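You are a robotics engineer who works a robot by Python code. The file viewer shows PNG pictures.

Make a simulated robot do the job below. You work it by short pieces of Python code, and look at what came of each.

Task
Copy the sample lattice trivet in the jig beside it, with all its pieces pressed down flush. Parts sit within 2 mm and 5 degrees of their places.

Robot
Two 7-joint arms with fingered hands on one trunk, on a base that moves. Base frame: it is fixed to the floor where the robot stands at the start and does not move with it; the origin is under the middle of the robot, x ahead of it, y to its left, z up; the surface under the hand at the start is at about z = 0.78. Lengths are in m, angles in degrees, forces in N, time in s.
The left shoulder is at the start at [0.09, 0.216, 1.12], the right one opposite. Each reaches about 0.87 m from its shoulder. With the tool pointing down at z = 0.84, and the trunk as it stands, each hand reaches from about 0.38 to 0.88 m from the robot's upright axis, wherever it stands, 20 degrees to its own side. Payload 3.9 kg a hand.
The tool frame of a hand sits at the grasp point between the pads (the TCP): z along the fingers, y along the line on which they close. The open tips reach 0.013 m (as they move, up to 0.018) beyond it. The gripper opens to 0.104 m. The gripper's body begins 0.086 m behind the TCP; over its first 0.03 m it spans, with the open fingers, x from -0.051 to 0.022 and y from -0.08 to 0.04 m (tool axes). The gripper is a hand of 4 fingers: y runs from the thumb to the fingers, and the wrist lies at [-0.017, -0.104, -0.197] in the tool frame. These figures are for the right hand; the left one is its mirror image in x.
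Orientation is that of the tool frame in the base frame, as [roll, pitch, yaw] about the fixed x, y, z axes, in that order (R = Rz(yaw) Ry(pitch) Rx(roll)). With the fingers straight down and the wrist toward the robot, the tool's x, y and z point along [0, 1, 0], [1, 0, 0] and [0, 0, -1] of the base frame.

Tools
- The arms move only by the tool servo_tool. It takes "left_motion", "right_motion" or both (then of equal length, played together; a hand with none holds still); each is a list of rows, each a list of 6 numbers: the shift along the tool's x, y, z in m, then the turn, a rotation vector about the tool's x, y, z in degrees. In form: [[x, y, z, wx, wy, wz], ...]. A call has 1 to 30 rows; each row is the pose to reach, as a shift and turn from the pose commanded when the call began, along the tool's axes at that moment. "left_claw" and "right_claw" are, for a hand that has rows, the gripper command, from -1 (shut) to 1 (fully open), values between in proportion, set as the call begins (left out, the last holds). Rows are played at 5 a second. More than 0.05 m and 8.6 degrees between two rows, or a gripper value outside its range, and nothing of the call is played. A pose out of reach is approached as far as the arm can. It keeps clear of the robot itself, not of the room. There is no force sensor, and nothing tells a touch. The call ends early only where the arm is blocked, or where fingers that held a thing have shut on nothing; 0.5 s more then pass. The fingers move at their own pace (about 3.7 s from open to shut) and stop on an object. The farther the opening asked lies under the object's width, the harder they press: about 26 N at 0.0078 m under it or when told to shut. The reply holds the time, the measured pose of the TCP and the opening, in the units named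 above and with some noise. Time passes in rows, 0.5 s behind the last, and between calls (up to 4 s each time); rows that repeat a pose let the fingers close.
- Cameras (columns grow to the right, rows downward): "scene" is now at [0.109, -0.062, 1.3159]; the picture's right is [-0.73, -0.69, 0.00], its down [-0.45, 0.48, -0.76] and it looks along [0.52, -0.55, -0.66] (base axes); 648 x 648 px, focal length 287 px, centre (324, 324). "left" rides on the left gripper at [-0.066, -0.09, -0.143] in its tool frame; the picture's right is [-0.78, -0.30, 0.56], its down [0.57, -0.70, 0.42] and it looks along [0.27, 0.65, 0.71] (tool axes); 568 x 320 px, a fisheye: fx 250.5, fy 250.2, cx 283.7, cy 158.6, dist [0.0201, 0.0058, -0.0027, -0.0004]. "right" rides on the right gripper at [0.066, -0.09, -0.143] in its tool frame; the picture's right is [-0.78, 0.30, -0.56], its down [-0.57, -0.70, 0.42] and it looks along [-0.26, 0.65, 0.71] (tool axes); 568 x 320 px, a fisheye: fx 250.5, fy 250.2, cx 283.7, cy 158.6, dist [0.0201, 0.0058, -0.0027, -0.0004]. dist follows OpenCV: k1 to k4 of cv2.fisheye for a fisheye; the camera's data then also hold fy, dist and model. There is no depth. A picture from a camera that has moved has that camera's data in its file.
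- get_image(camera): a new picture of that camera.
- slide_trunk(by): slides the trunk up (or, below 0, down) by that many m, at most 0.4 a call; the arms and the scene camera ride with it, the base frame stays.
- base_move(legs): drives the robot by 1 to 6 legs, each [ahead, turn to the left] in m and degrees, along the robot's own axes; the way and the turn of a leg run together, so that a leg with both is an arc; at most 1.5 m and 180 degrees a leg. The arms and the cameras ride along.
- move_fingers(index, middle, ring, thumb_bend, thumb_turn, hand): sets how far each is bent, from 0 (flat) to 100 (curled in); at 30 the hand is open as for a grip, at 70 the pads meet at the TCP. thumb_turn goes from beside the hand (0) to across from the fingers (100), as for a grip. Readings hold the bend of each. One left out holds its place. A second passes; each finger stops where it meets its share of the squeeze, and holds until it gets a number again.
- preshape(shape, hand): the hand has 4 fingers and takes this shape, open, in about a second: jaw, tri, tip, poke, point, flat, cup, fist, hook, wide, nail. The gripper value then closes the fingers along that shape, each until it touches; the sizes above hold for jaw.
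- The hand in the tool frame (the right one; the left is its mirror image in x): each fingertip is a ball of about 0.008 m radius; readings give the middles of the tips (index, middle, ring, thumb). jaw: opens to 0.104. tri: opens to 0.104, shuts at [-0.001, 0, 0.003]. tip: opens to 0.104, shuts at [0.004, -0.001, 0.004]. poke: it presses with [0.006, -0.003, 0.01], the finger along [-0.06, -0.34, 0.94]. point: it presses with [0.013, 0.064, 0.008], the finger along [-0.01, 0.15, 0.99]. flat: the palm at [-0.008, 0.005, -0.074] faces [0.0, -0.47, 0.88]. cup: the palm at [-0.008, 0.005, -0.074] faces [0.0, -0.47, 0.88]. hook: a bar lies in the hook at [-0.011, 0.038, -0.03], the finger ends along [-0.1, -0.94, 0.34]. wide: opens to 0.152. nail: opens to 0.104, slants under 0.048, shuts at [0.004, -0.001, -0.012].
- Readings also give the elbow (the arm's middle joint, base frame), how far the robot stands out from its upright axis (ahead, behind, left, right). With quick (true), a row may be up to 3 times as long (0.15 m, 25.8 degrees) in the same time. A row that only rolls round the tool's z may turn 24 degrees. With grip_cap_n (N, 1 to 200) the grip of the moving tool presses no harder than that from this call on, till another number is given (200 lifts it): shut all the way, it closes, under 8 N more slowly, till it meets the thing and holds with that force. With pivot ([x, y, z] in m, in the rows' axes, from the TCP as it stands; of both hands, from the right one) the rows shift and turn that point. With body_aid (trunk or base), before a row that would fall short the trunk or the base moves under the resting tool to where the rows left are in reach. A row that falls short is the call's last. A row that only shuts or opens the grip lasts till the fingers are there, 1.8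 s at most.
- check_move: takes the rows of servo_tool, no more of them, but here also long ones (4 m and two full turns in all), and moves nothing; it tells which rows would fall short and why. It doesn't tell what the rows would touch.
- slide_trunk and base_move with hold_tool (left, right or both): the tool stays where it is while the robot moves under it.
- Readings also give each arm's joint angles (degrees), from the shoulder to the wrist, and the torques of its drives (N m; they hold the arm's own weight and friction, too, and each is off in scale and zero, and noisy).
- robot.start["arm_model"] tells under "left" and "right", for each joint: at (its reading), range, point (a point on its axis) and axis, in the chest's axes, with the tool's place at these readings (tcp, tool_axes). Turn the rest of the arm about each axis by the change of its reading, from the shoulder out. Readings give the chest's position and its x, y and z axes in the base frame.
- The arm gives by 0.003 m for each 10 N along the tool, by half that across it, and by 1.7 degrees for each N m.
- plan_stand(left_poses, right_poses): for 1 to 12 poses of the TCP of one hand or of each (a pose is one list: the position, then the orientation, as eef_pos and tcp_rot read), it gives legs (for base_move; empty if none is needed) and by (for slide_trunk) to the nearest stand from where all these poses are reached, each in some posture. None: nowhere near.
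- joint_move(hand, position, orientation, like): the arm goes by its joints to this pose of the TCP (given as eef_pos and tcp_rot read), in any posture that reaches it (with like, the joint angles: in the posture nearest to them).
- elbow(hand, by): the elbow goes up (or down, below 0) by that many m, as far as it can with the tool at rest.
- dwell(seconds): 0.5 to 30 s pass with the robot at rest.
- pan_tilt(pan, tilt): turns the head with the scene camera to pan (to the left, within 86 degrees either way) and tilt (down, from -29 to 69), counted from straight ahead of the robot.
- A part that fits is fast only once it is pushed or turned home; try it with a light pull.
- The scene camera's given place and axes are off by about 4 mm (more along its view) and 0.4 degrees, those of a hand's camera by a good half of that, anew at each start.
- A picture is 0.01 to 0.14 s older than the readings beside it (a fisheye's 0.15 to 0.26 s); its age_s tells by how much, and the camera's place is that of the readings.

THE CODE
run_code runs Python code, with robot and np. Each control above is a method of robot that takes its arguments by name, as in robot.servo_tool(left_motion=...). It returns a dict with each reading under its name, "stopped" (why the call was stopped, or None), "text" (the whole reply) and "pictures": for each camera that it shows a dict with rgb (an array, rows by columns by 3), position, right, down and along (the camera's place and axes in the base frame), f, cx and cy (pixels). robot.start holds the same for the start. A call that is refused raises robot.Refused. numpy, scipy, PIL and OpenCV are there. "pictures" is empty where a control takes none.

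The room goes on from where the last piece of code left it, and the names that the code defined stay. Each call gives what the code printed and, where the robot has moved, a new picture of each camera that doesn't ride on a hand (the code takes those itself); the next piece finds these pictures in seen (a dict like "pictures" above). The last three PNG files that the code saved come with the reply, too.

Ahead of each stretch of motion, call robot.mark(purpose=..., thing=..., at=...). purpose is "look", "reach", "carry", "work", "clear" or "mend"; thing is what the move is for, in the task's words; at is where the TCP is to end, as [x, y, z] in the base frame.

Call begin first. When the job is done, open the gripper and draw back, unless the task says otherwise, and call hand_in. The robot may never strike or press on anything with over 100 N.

Request:
begin()

```text
The code runs in /workdir/runs/start0.
time_s: 0.0
left_eef_pos: [0.6074, -0.0013, 1.0701]
left_tcp_rot: [180.0, 0.0, 90.0]
left_grip_width: 0.1037
left_shape: jaw
left_bend: [30.0, 30.0, 30.0, 30.0, 98.0]
left_fingertips: [[-0.0118, 0.0587, 0.0035], [0.0113, 0.0598, 0.0038], [0.0349, 0.0604, 0.0006], [0.0003, -0.0596, 0.0005]]
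left_joint angles: [103.0, 48.6, -72.0, 82.4, -102.5, 81.0, -122.7]
left_joint torques: [18.58, 4.71, 8.53, -2.34, 0.14, -0.23, 0.02]
left_elbow: [0.3407, 0.3155, 1.2215]
right_eef_pos: [0.3754, -0.4745, 1.1068]
right_tcp_rot: [180.0, 0.0, 90.1]
right_grip_width: 0.1037
right_shape: jaw
right_bend: [30.0, 30.0, 30.0, 30.0, 98.0]
right_fingertips: [[0.0118, 0.0591, 0.0032], [-0.011, 0.0597, 0.0035], [-0.0352, 0.059, 0.0], [-0.0002, -0.0596, 0.0009]]
right_joint angles: [-14.1, 72.3, 61.4, 125.3, 89.0, -103.2, 17.7]
right_joint torques: [3.53, 12.2, 6.13, 0.91, -0.65, 0.66, -0.01]
right_elbow: [0.0437, -0.5062, 1.0334]
trunk travel left (down, up): [-0.549, 0.391]
robot x, y, heading: [-0.0018, 0.0019, -0.1]
stands out: [0.684, 0.235, 0.383, 0.569]
chest position: [0.0001, 0.0003, 1.0962]
chest axes: [[1.0, 0.0, -0.0002], [0.0, 1.0, 0.0001], [0.0002, -0.0001, 1.0]]
head pan, tilt: [-46.5, 40.9]
at 0 s; pictures: scene
```

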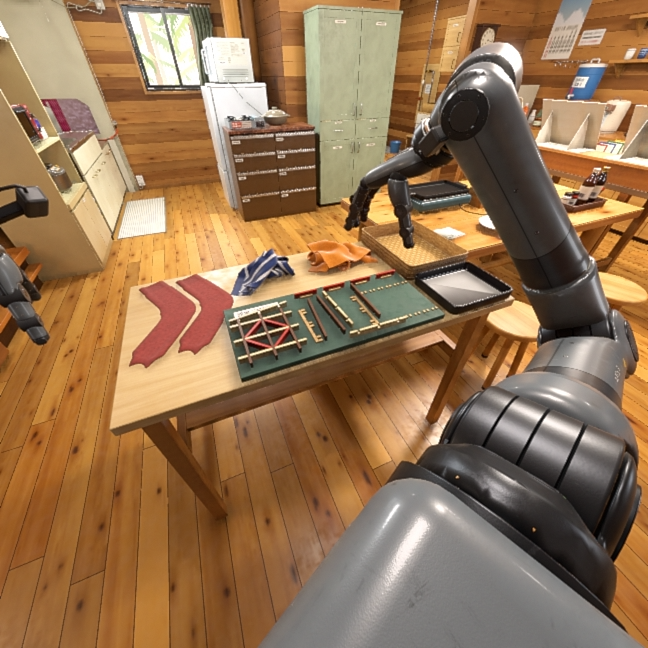

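```python
from PIL import Image
import cv2, json
print(robot.start.keys())
p=robot.start['pictures']['scene']
print({k:v for k,v in p.items() if k!='rgb'})
def crop(p,box,s,name):
    im=Image.fromarray(p['rgb']).crop(box); im=im.resize((im.width*s,im.height*s),Image.BICUBIC); im.save(name)
crop(p,(210,250,460,400),5,'a.png')
r=robot.get_image(camera='right')['pictures']['right']
print({k:v for k,v in r.items() if k!='rgb'})
crop(r,(0,0,568,320),2,'b.png')
l=robot.get_image(camera='left')['pictures']['left']
crop(l,(0,0,568,320),2,'c.png')
print(robot.start['arm_model'])
```

```text
dict_keys(['stopped', 'text', 'time_s', 'left_eef_pos', 'left_tcp_rot', 'left_grip_width', 'left_shape', 'left_bend', 'left_fingertips', 'left_joint angles', 'left_joint torques', 'left_elbow', 'right_eef_pos', 'right_tcp_rot', 'right_grip_width', 'right_shape', 'right_bend', 'right_fingertips', 'right_joint angles', 'right_joint torques', 'right_elbow', 'trunk travel left (down, up)', 'robot x, y, heading', 'stands out', 'chest position', 'chest axes', 'head pan, tilt', 'pictures', 'arm_model'])
{'position': array([ 0.109 , -0.062 ,  1.3159]), 'right': array([-0.7251, -0.6887,  0.    ]), 'down': array([-0.4512,  0.4751, -0.7554]), 'along': array([ 0.5202, -0.5478, -0.6552]), 'f': 287.2, 'cx': 324.0, 'cy': 324.0, 'age_s': 0.067}
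{'position': array([ 0.2852, -0.4092,  1.2488]), 'right': array([ 0.2977, -0.7762,  0.556 ]), 'down': array([-0.7015, -0.5728, -0.424 ]), 'along': array([ 0.6475, -0.2638, -0.7149]), 'f': 250.5, 'cx': 283.7, 'cy': 158.6, 'fy': 250.2, 'dist': array([ 0.0201,  0.0058, -0.0027, -0.0004]), 'model': 'fisheye', 'age_s': 0.235}
{'left': {'at': [102.95, 48.56, -72.04, 82.37, -102.47, 81.02, -122.7], 'range': [[-66.0, 170.0], [-23.0, 147.0], [-147.0, 147.0], [2.0, 144.0], [-164.0, 164.0], [-115.0, 115.0], [-172.0, 172.0]], 'point': [[0.0698, 0.1537, 0.0001], [0.0898, 0.2158, 0.0241], [0.162, 0.254, 0.0533], [0.3428, 0.3165, 0.126], [0.4224, 0.2424, 0.1568], [0.5017, 0.0166, 0.1712], [0.5348, 0.0166, 0.1273]], 'axis': [[0.0, -0.9554, -0.2954], [-0.2243, -0.2879, 0.931], [-0.832, -0.4408, -0.3367], [0.3698, 0.0117, -0.929], [-0.5203, 0.8311, -0.1966], [0.6718, 0.5404, 0.5066], [-0.602, -0.0001, 0.7985]], 'slides': [False, False, False, False, False, False, False], 'tcp': [0.6062, -0.0002, -0.0253], 'tool_axes': [[-0.0003, 1.0, 0.0], [1.0, 0.0003, 0.0002], [0.0002, 0.0, -1.0]]}, 'right': {'at': [-14.1, 72.3, 61.4, 125.27, 89.03, -103.24, 17.69], 'range': [[-66.0, 170.0], [-23.0, 147.0], [-147.0, 147.0], [2.0, 144.0], [-164.0, 164.0], [-115.0, 115.0], [-172.0, 172.0]], 'point': [[0.0698, -0.1534, 0.0001], [0.0648, -0.2227, 0.0007], [0.0527, -0.3049, -0.0242], [0.0436, -0.5059, -0.0614], [0.1169, -0.502, 0.0245], [0.2716, -0.492, 0.2075], [0.3047, -0.492, 0.1636]], 'axis': [[0.0, -0.9553, 0.2957], [-0.9699, 0.072, 0.2326], [-0.1393, -0.9476, -0.2875], [-0.756, -0.0857, 0.649], [0.6026, 0.296, 0.7411], [0.2428, -0.9526, 0.1831], [0.6019, -0.0001, -0.7986]], 'slides': [False, False, False, False, False, False, False], 'tcp': [0.376, -0.4752, 0.011], 'tool_axes': [[-0.0001, 1.0, -0.0002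], [1.0, 0.0001, 0.0001], [0.0001, -0.0002, -1.0]]}}
at 0 s; pictures: a.png, b.png, c.png
```

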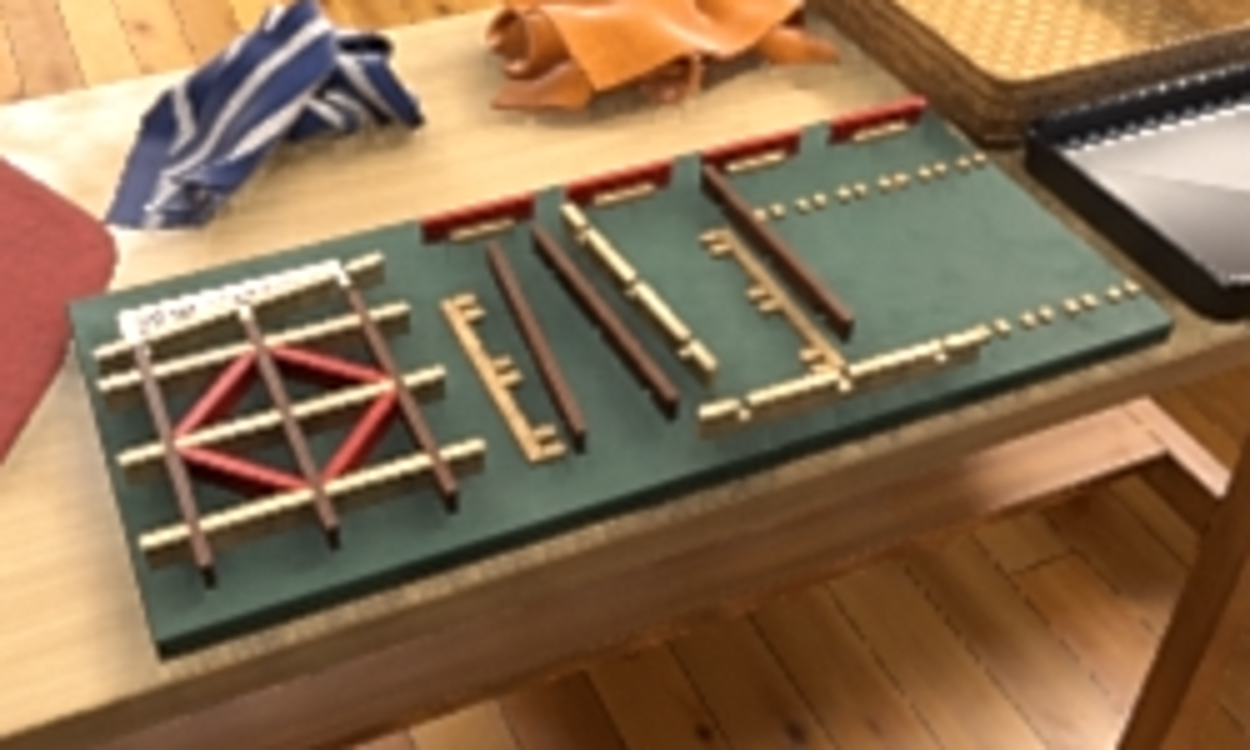

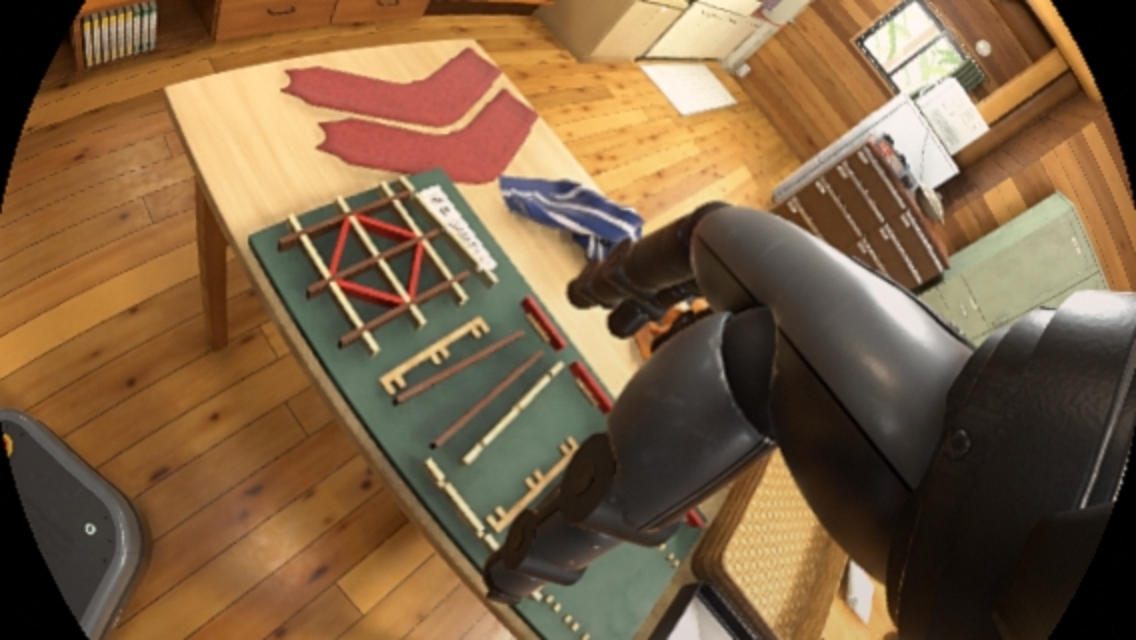

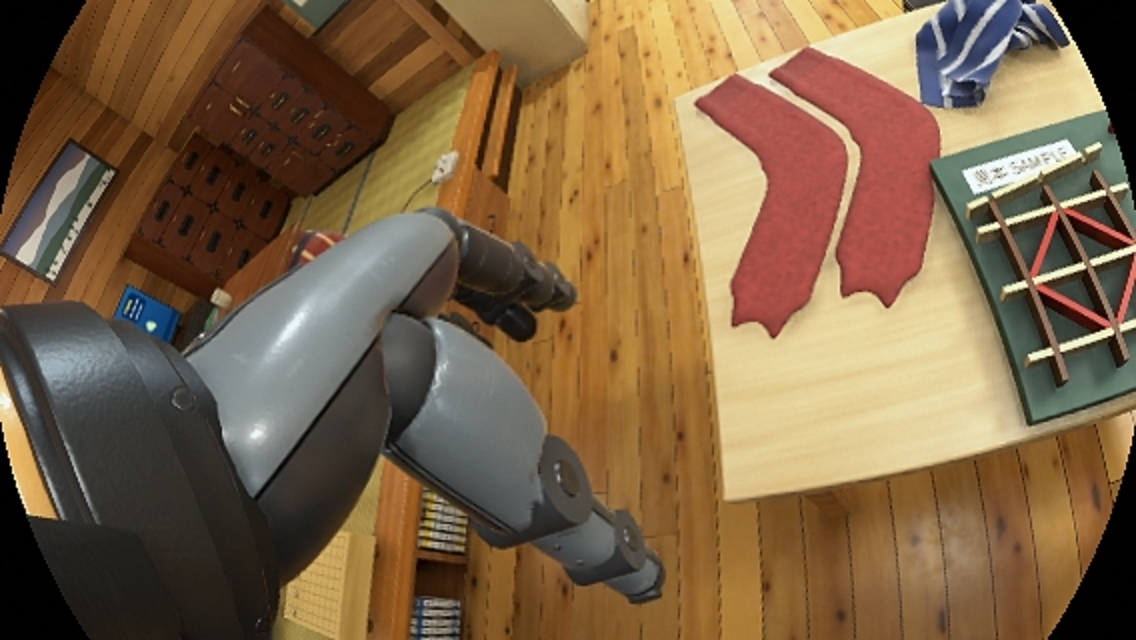

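```python
from scipy.spatial.transform import Rotation as Rot
def proj(p,P):
    P=np.asarray(P,float); d=P-p['position']
    x=d@p['right']; y=d@p['down']; z=d@p['along']
    if p.get('model')=='fisheye':
        r=np.hypot(x,y); th=np.arctan2(r,z); k=p['dist']
        td=th*(1+k[0]*th**2+k[1]*th**4+k[2]*th**6+k[3]*th**8)
        s=td/np.maximum(r,1e-9)
        return np.stack([p['f']*x*s+p['cx'],p['fy']*y*s+p['cy']],-1)
    return np.stack([p['f']*x/z+p['cx'],p['f']*y/z+p['cy']],-1)
def ray(p,uv):
    u,v=uv
    x=(u-p['cx'])/p['f']; y=(v-p['cy'])/p.get('fy',p['f'])
    if p.get('model')=='fisheye':
        td=np.hypot(x,y); th=td; k=p['dist']
        for i in range(20): th=td/(1+k[0]*th**2+k[1]*th**4+k[2]*th**6+k[3]*th**8)
        d=np.array([x/td*np.sin(th),y/td*np.sin(th),np.cos(th)])
    else: d=np.array([x,y,1.]);
    d=d[0]*p['right']+d[1]*p['down']+d[2]*p['along']
    return d/np.linalg.norm(d)
def onz(p,uv,z):
    d=ray(p,uv); return p['position']+d*(z-p['position'][2])/d[2]
def tri(obs):
    A=np.zeros((3,3));b=np.zeros(3)
    for p,uv in obs:
        d=ray(p,uv);M=np.eye(3)-np.outer(d,d);A+=M;b+=M@p['position']
    X=np.linalg.solve(A,b)
    return X,[np.round(proj(p,X)-uv,1) for p,uv in obs]
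S0=p;R0=r;L0=l
# mat corners
print(tri([(S0,(210+70/5,250+302/5)),(R0,(441/2,168/2)),(L0,(931/2,162/2))]))
print(tri([(S0,(210+158/5,250+645/5)),(R0,(250/2,237/2)),(L0,(1030/2,419/2))]))
for uv in [(70,302),(158,645),(1172,318),(925,105)]:
    print(onz(S0,(210+uv[0]/5,250+uv[1]/5),0.79))
for uv in [(111,428),(131,287),(513,298)]:
    print(onz(S0,uv,0.78))
```

```text
(array([ 0.77556526, -0.33468178,  0.79469859]), [array([-1.3,  1.1]), array([0.2, 0.3]), array([ 1.3, -1.4])])
(array([ 0.53198689, -0.22888563,  0.78866635]), [array([-1.4,  1. ]), array([0.4, 0.2]), array([ 1.7, -0.8])])
[ 0.78314456 -0.34259683  0.79      ]
[ 0.53099589 -0.23243592  0.79      ]
[ 0.30380024 -0.77709911  0.79      ]
[ 0.54151746 -0.88351186  0.79      ]
[0.62518641 0.01590392 0.78      ]
[ 1.13261244 -0.20243646  0.78      ]
[ 0.18559718 -1.0154449   0.78      ]
at 0 s; pictures: none, as the robot has not moved
```

```python
# mat frame: u along long edge (to the right), v away from the robot
O=np.array([0.531,-0.2324,0.]); ang=np.radians(-23.0)
Vv=np.array([np.cos(ang),np.sin(ang),0]); Uu=np.array([np.sin(ang),-np.cos(ang),0]); Zz=np.array([0,0,1.])
def W(u,v,z): return O+u*Uu+v*Vv+z*Zz
def M(P): P=np.asarray(P)-O; return np.array([P@Uu,P@Vv,P[2]])
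def ortho(p,z,box=(-0.03,0.65,-0.03,0.31),res=0.0005,grid=0.05,name=None):
    us=np.arange(box[0],box[1],res); vs=np.arange(box[3],box[2],-res)
    U,V=np.meshgrid(us,vs)
    P=O+U[...,None]*Uu+V[...,None]*Vv+z*Zz
    uv=proj(p,P).astype(np.float32)
    im=cv2.remap(p['rgb'],uv[...,0]-PO,uv[...,1]-PO,cv2.INTER_CUBIC)
    if grid:
        for u in np.arange(np.ceil(box[0]/grid)*grid,box[1],grid):
            x=int(round((u-box[0])/res)); cv2.putText(im,'%d'%round(u*1000),(x+2,12),0,0.4,(255,255,0),1)
            for v in np.arange(np.ceil(box[2]/grid)*grid,box[3],grid):
                y=int(round((box[3]-v)/res)); cv2.drawMarker(im,(x,y),(0,255,255),cv2.MARKER_CROSS,5,1)
        for v in np.arange(np.ceil(box[2]/grid)*grid,box[3],grid):
            y=int(round((box[3]-v)/res)); cv2.putText(im,'%d'%round(v*1000),(0,y-2),0,0.4,(255,255,0),1)
    if name: Image.fromarray(im).save(name)
    return im
PO=0.5
ortho(S0,0.80,name='a.png');ortho(R0,0.80,name='b.png');ortho(L0,0.80,box=(-0.03,0.3,-0.03,0.31),name='c.png');
```

```text
at 0 s; pictures: a.png, b.png, c.png
```

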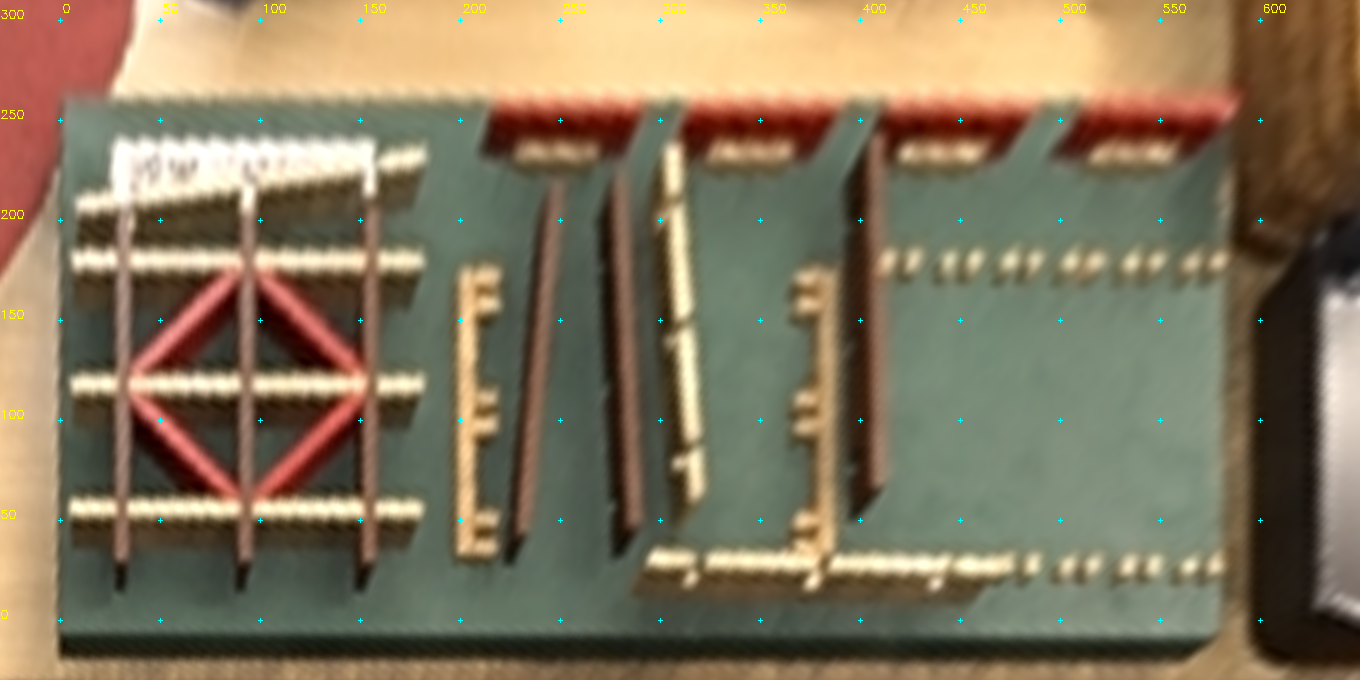

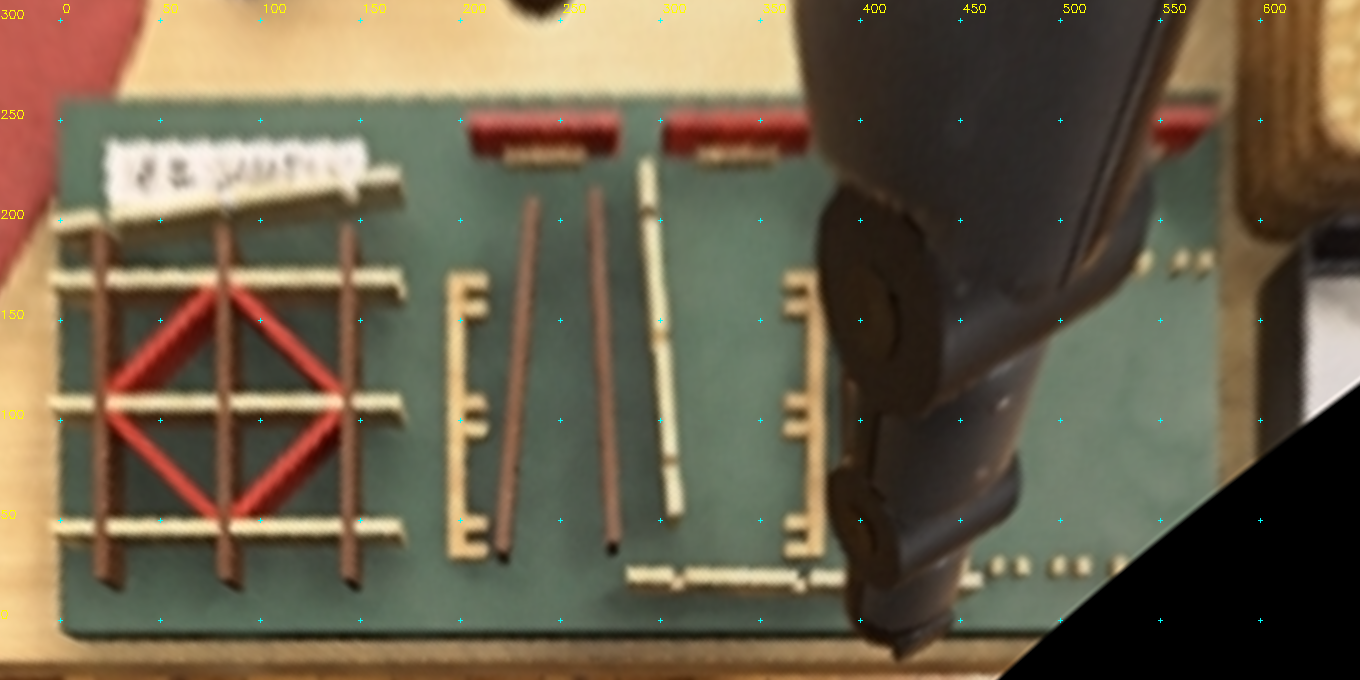

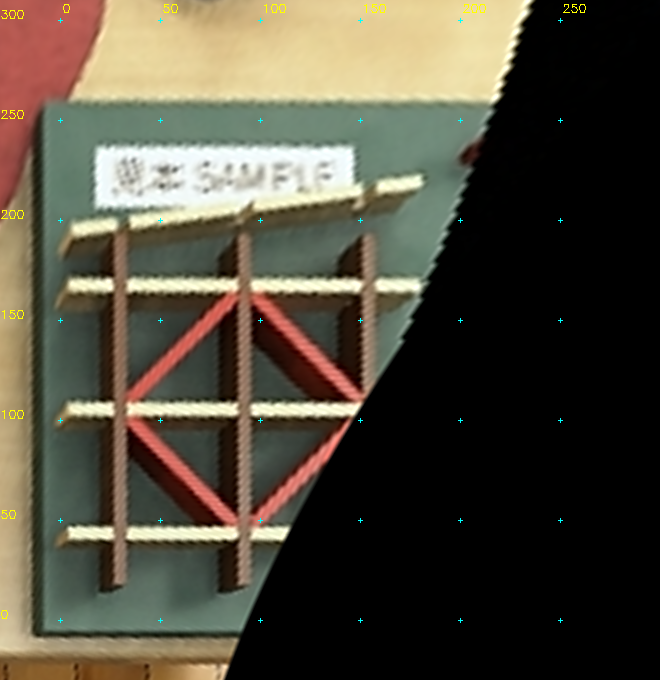

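```python
from scipy.optimize import least_squares
AM=robot.start['arm_model']
def fk(h,q,allp=False):
    m=AM[h];R=np.eye(3);t=np.zeros(3);pts=[]
    for i in range(7):
        a=np.array(m['axis'][i]);a/=np.linalg.norm(a);c=np.array(m['point'][i])
        pts.append(R@c+t)
        Ri=Rot.from_rotvec(a*np.radians(q[i]-m['at'][i])).as_matrix()
        t=R@(c-Ri@c)+t;R=R@Ri
    out=(R@np.array(m['tcp'])+t,R@np.array(m['tool_axes']).T)
    return out+(np.array(pts),) if allp else out
def Rdown(yawdeg):  # tool y heading in base frame
    return Rot.from_euler('xyz',[180,0,90+yawdeg],degrees=True).as_matrix()
def ik(h,P,R,q0):
    rg=np.array(AM[h]['range']);mid=rg.mean(1);hw=(rg[:,1]-rg[:,0])/2
    def f(q):
        p_,R_=fk(h,q)
        return np.r_[(p_-P)*1000,Rot.from_matrix(R_@R.T).as_rotvec()*300,2*((q-mid)/hw)**5]
    s=least_squares(f,np.clip(q0,rg[:,0]+1,rg[:,1]-1),bounds=(rg[:,0],rg[:,1]),max_nfev=40)
    return s.x,np.linalg.norm(s.fun[:6]),np.min(np.minimum(s.x-rg[:,0],rg[:,1]-s.x))
targets=[(0.272,0.12,92),(0.228,0.12,85),(0.54,0.1,90),(0.287,0.1,90),(0.287,0.04,0),(0.287,0.16,0),(0.085,0.2,8),(0.375,0.015,0),(0.24,0.24,0),(0.535,0.24,0),(0.256,0.07,-45),(0.318,0.13,-45),(0.318,0.07,45)]
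def evalstand(u,v,hd,dz=0,h='right'):
    B=W(u,v,1.096+dz);Rb=Rot.from_euler('z',hd-23,degrees=True).as_matrix()
    out=[]
    for tu,tv,a in targets:
        q,e,mg=ik(h,Rb.T@(W(tu,tv,0.82)-B),Rb.T@Rdown(a-23),np.array(AM[h]['at']))
        out.append(round(mg) if e<1 else -round(e))
    return out
import time;t=time.time()
for st in [(0,-0.58,23),(0.08,-0.45,-10),(0.1,-0.42,0),(0.1,-0.42,20),(0.15,-0.42,0),(0.1,-0.42,0,0.1),(0.05,-0.42,-20)]:
    print(st,evalstand(*st),time.time()-t)
g=robot.get_image(camera='scene');print(g.keys());print(g['text'])
```

```text
(0, -0.58, 23) [29, 36, -60, 31, 23, 49, 55, 26, 57, -27, 20, 26, 45] 0.9443178176879883
(0.08, -0.45, -10) [40, 46, 24, 42, 14, -92, -219, 11, -168, 63, 22, -98, 27] 1.7607285976409912
(0.1, -0.42, 0) [41, 37, 28, 36, 3, 24, -151, 1, -90, 56, 11, 20, 14] 2.6769113540649414
(0.1, -0.42, 20) [29, 23, 26, 25, -13, 13, 25, -25, 27, 47, 0, 10, 5] 3.4968278408050537
(0.15, -0.42, 0) [40, 37, 32, 34, 4, 24, -185, 3, -116, 50, 15, 19, 12] 4.382908821105957
(0.1, -0.42, 0, 0.1) [49, 45, 31, 44, 14, 34, 52, 12, 52, 66, 18, 28, 23] 5.219278335571289
(0.05, -0.42, -20) [38, 44, 13, 40, 17, -123, 40, 13, -201, -148, -118, -126, 31] 5.868384838104248
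dict_keys(['stopped', 'text', 'taken', 'pictures'])
taken
at 0 s; pictures: none, as the robot has not moved
```

```python
def evalstand(u,v,hd,dz=0,h='right',pr=False):
    B=W(u,v,1.096+dz);Rb=Rot.from_euler('z',hd-23,degrees=True).as_matrix()
    out=[]
    for tu,tv,a in targets:
        best=None
        for q0 in [AM[h]['at'],[30,60,0,90,60,-50,0]]:
            q,e,mg=ik(h,Rb.T@(W(tu,tv,0.82)-B),Rb.T@Rdown(a-23),np.array(q0,float))
            sc=round(mg) if e<1 else -round(e)
            if best is None or sc>best[0]: best=(sc,q)
            if sc>20:break
        if pr: print(tu,tv,a,np.round(best[1]),M(B+Rb@fk(h,best[1],True)[2][3]).round(2))
        out.append(best[0])
    return out
for st in [(0.08,-0.47,10,0.05),(0.10,-0.5,10,0.05),(0.10,-0.47,10,0.0),(0.12,-0.48,10,0.08),(0.12,-0.5,10,0.0),(0.08,-0.5,0,0.0)]:
    print(st,evalstand(*st))
evalstand(0.10,-0.48,10,0.05,pr=True)
for i in range(4):
    g=robot.get_image(camera='right')['pictures']['right'];print(g['position'],g['along'],np.std(g['rgb'].astype(float)-R0['rgb']))
print(robot.plan_stand(right_poses=[list(W(u,v,0.82))+[180,0,90+a-23] for u,v,a in targets[:12]])['text'])
```

```text
(0.08, -0.47, 10, 0.05) [42, 45, 26, 43, 11, 32, 47, 10, 50, 65, 16, 22, 23]
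(0.1, -0.5, 10, 0.05) [43, 49, 25, 43, 16, 38, 56, 13, 59, 65, 16, 24, 27]
(0.1, -0.47, 10, 0.0) [41, 41, 26, 41, 6, 27, 40, 5, 45, 62, 13, 21, 18]
(0.12, -0.48, 10, 0.08) [46, 49, 31, 46, 16, 37, 57, 13, 56, 64, 13, 23, 25]
(0.12, -0.5, 10, 0.0) [41, 48, 26, 41, 11, 33, 42, 8, 54, 63, 19, 23, 23]
(0.08, -0.5, 0, 0.0) [39, 47, 20, 40, 17, 42, 48, 15, 50, 55, 20, 33, 31]
0.272 0.12 92 [ 33.  62. -33.  92. 101. -72. -61.] [ 0.51 -0.18  1.05]
0.228 0.12 85 [ 34.  61. -36.  97.  95. -65. -48.] [ 0.51 -0.18  1.04]
0.54 0.1 90 [ 29.  74. -27.  61. 116. -88. -95.] [ 0.55 -0.21  1.09]
0.287 0.1 90 [ 26.  64. -27.  98.  99. -72. -58.] [ 0.53 -0.21  1.04]
0.287 0.04 0 [ -4.  56. -22. 132.  17. -74.  57.] [ 0.53 -0.32  0.97]
0.287 0.16 0 [ 27.  67. -45. 110.  33. -62.  65.] [ 0.53 -0.21  1.05]
0.085 0.2 8 [ 60.  45. -73.  92.  36. -62.  74.] [ 0.4  -0.1   1.07]
0.375 0.015 0 [-19.  37.   1. 134.  20. -75.  30.] [ 0.49 -0.41  0.92]
0.24 0.24 0 [ 46.  56. -57.  91.  37. -59.  62.] [ 0.47 -0.14  1.05]
0.535 0.24 0 [ 23.  63. -19.  73.  58. -51.  13.] [ 0.53 -0.22  1.03]
0.256 0.07 -45 [  39.   64.  -63.  123.   31. -100.  121.] [ 0.5  -0.17  1.05]
0.318 0.13 -45 [ 31.  63. -50. 112.  28. -93. 106.] [ 0.51 -0.19  1.04]
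0.318 0.07 45 [ -3.  63.  -9. 120.  65. -58.  -6.] [ 0.56 -0.31  1.01]
[ 0.2852 -0.4092  1.2488] [ 0.6475 -0.2638 -0.7149] 1.1747233963485668
[ 0.2852 -0.4092  1.2488] [ 0.6475 -0.2638 -0.7149] 5.01939692709879
[ 0.2852 -0.4092  1.2488] [ 0.6475 -0.2638 -0.7149] 1.07407860589148
[ 0.2852 -0.4092  1.2488] [ 0.6475 -0.2638 -0.7149] 2.0302914798775142
legs: [[0.0, -71.6], [0.2372, 0.0], [0.0, 71.6]]
by: 0.0
at 0 s; pictures: scene
```

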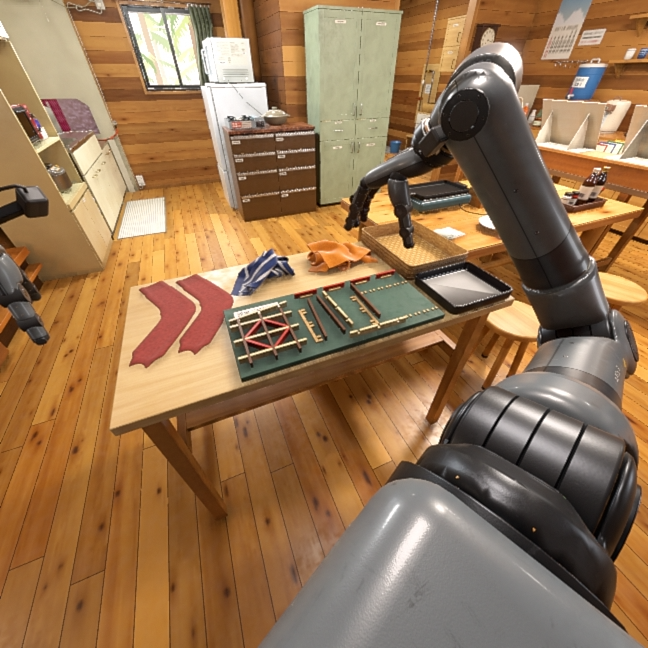

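```python
print(evalstand(0.075,-0.405,-24,0.0),evalstand(0.075,-0.405,-15,0.0),evalstand(0.075,-0.42,-18,0.0),evalstand(0.075,-0.405,-22,0.04))
```

```text
[40, 45, 22, 41, 17, 43, 33, 14, 45, 56, 13, 21, 30] [41, 47, 26, 42, 11, 35, 44, 8, 48, 68, 17, 17, 22] [40, 46, 23, 40, 16, 41, 40, 13, 51, 60, 11, 17, 28] [42, 48, 24, 42, 19, 44, 33, 17, 45, 58, 12, 22, 31]
at 0 s; pictures: none, as the robot has not moved
```

```python
def snap(cam,n=6):
    ps=[robot.get_image(camera=cam)['pictures'][cam] for i in range(n)]
    p=dict(ps[-1]);p['fl']=np.mean([q['rgb'].astype(np.float32) for q in ps],0);p['rgb']=np.clip(p['fl']+0.5,0,255).astype(np.uint8)
    return p
S0=snap('scene');R0=snap('right');L0=snap('left')
robot.mark(purpose='reach',thing='lattice pieces and jig',at=[0.04,-0.74,1.107])
st=robot.base_move(legs=[[0,-47],[0.19,0]]);print(st['stopped'],st['robot x, y, heading'])
st=robot.pan_tilt(pan=0,tilt=28);print(st['text'])
S1=snap('scene');R1=snap('right');L1=snap('left')
ortho(S1,0.80,name='a.png');crop(L1,(0,0,568,320),2,'b.png');crop(R1,(0,0,568,320),2,'c.png')
```

```text
None [0.1328, -0.1438, -47.6]
time_s: 5.8
left_eef_pos: [0.5411, -0.588, 1.0702]
left_tcp_rot: [180.0, 0.0, 42.8]
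left_grip_width: 0.1037
left_shape: jaw
left_bend: [30.0, 30.0, 30.0, 30.0, 98.0]
left_fingertips: [[-0.0118, 0.0587, 0.0035], [0.0113, 0.0598, 0.0038], [0.0349, 0.0604, 0.0006], [0.0003, -0.0596, 0.0005]]
left_joint angles: [102.9, 48.5, -72.0, 82.3, -102.5, 81.0, -122.7]
left_joint torques: [17.7, 4.72, 7.5, -1.87, 0.14, -0.2, -0.02]
left_elbow: [0.5967, -0.1787, 1.2226]
right_eef_pos: [0.0362, -0.74, 1.1064]
right_tcp_rot: [-179.9, 0.0, 42.7]
right_grip_width: 0.1037
right_shape: jaw
right_bend: [30.0, 30.0, 30.0, 30.0, 98.0]
right_fingertips: [[0.0118, 0.0591, 0.0032], [-0.011, 0.0597, 0.0035], [-0.035, 0.0598, 0.0003], [-0.0002, -0.0596, 0.0009]]
right_joint angles: [-14.1, 72.3, 61.4, 125.3, 89.0, -103.3, 17.7]
right_joint torques: [3.45, 12.19, 6.28, 0.81, -0.65, 0.66, -0.01]
right_elbow: [-0.2104, -0.5166, 1.0339]
trunk travel left (down, up): [-0.549, 0.391]
robot x, y, heading: [0.1328, -0.1437, -47.6]
stands out: [0.684, 0.236, 0.383, 0.569]
chest position: [0.1309, -0.1417, 1.096]
chest axes: [[0.6778, -0.7352, -0.0001], [0.7352, 0.6778, 0.0001], [0.0, -0.0002, 1.0]]
head pan, tilt: [-0.1, 28.0]
at 6 s; pictures: scene, a.png, b.png, c.png
```

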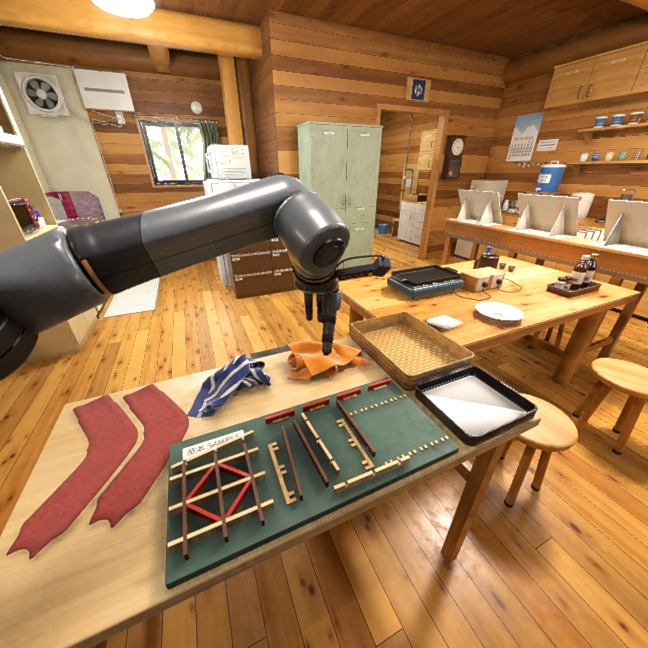

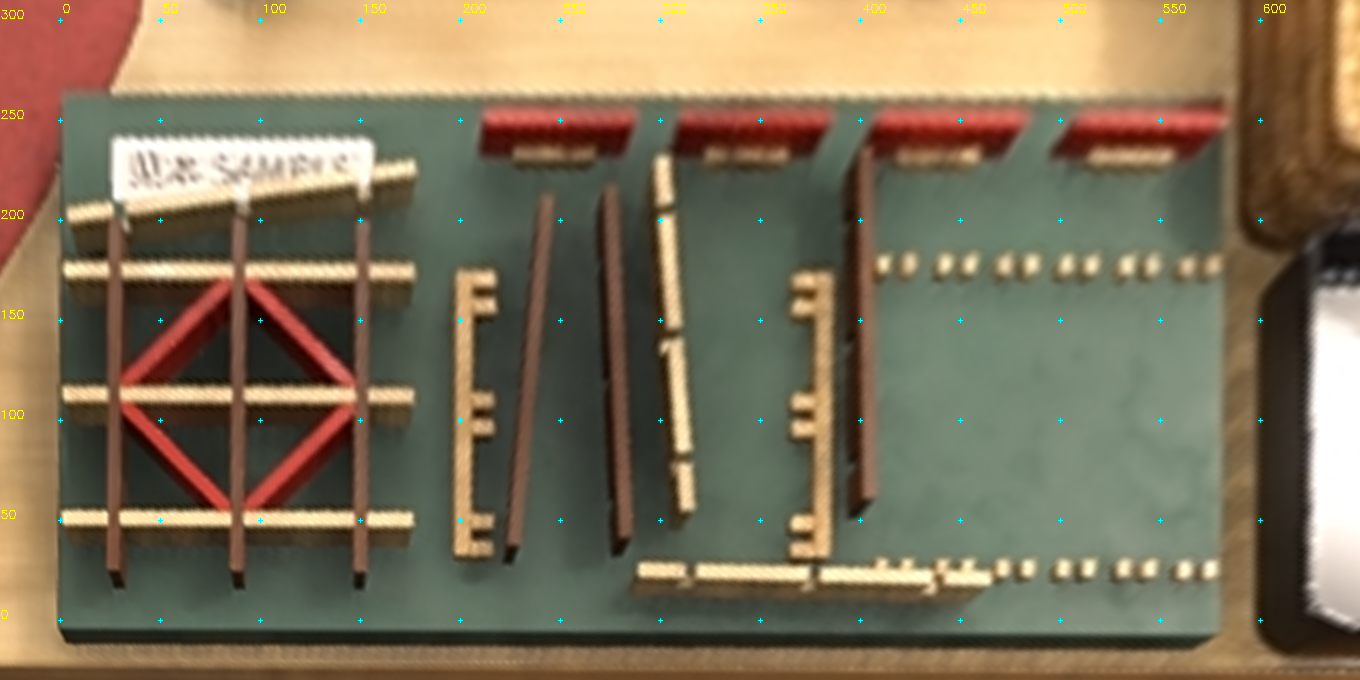

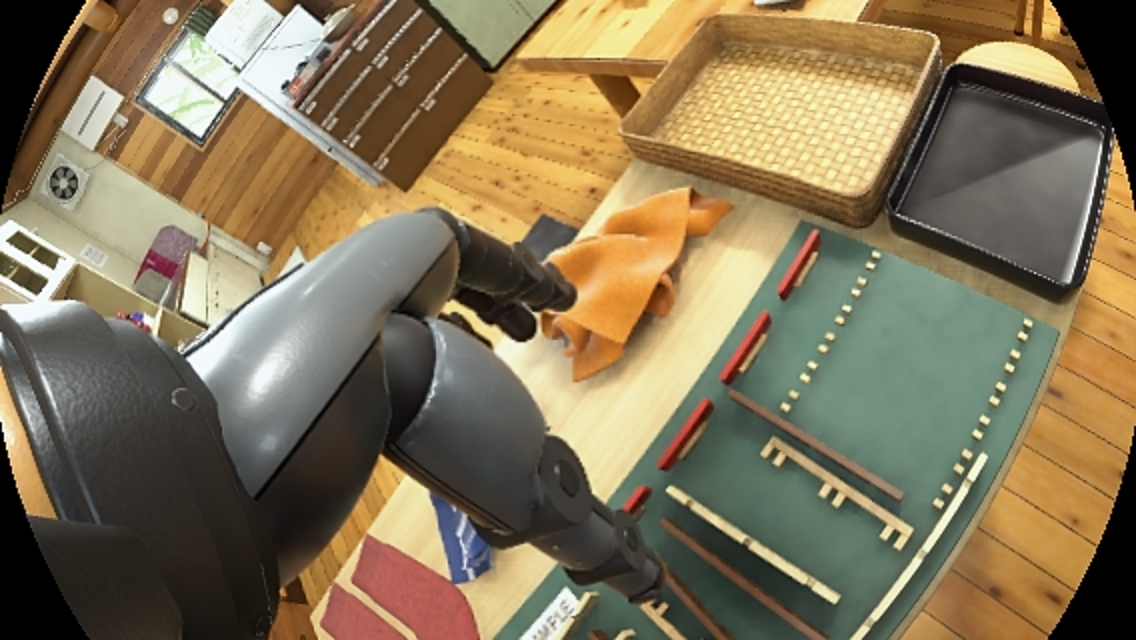

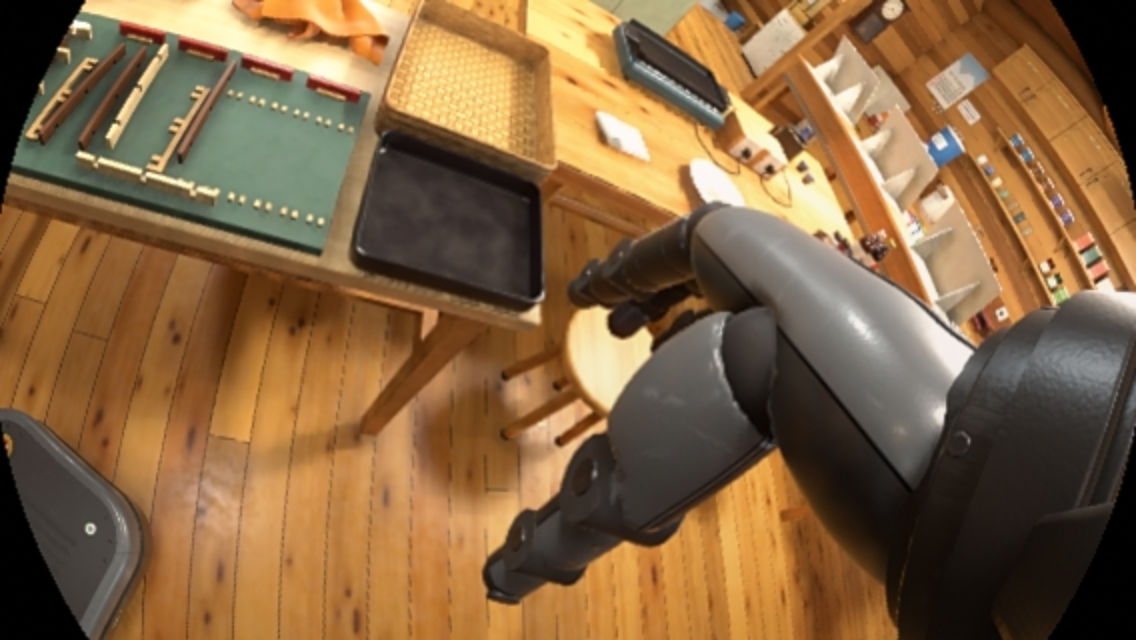

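```python
ortho(L1,0.80,box=(0.17,0.6,-0.02,0.28),res=0.00033,name='a.png')
crop(L0,(460,50,568,210),7,'b.png');crop(R1,(0,0,190,130),7,'c.png')
for n in ['S0','S1','R0','R1','L0','L1']: print(n,M(globals()[n]['position']))
```

```text
S0 [ 0.00803451 -0.45503363  1.3159    ]
S1 [ 0.1315243  -0.27453344  1.336     ]
R0 [ 0.25878697 -0.15717883  1.2488    ]
R1 [ 0.5630365  -0.31320216  1.2501    ]
L0 [-0.14625677 -0.07772591  1.2136    ]
L1 [0.34637671 0.03828351 1.2121    ]
at 6 s; pictures: a.png, b.png, c.png
```

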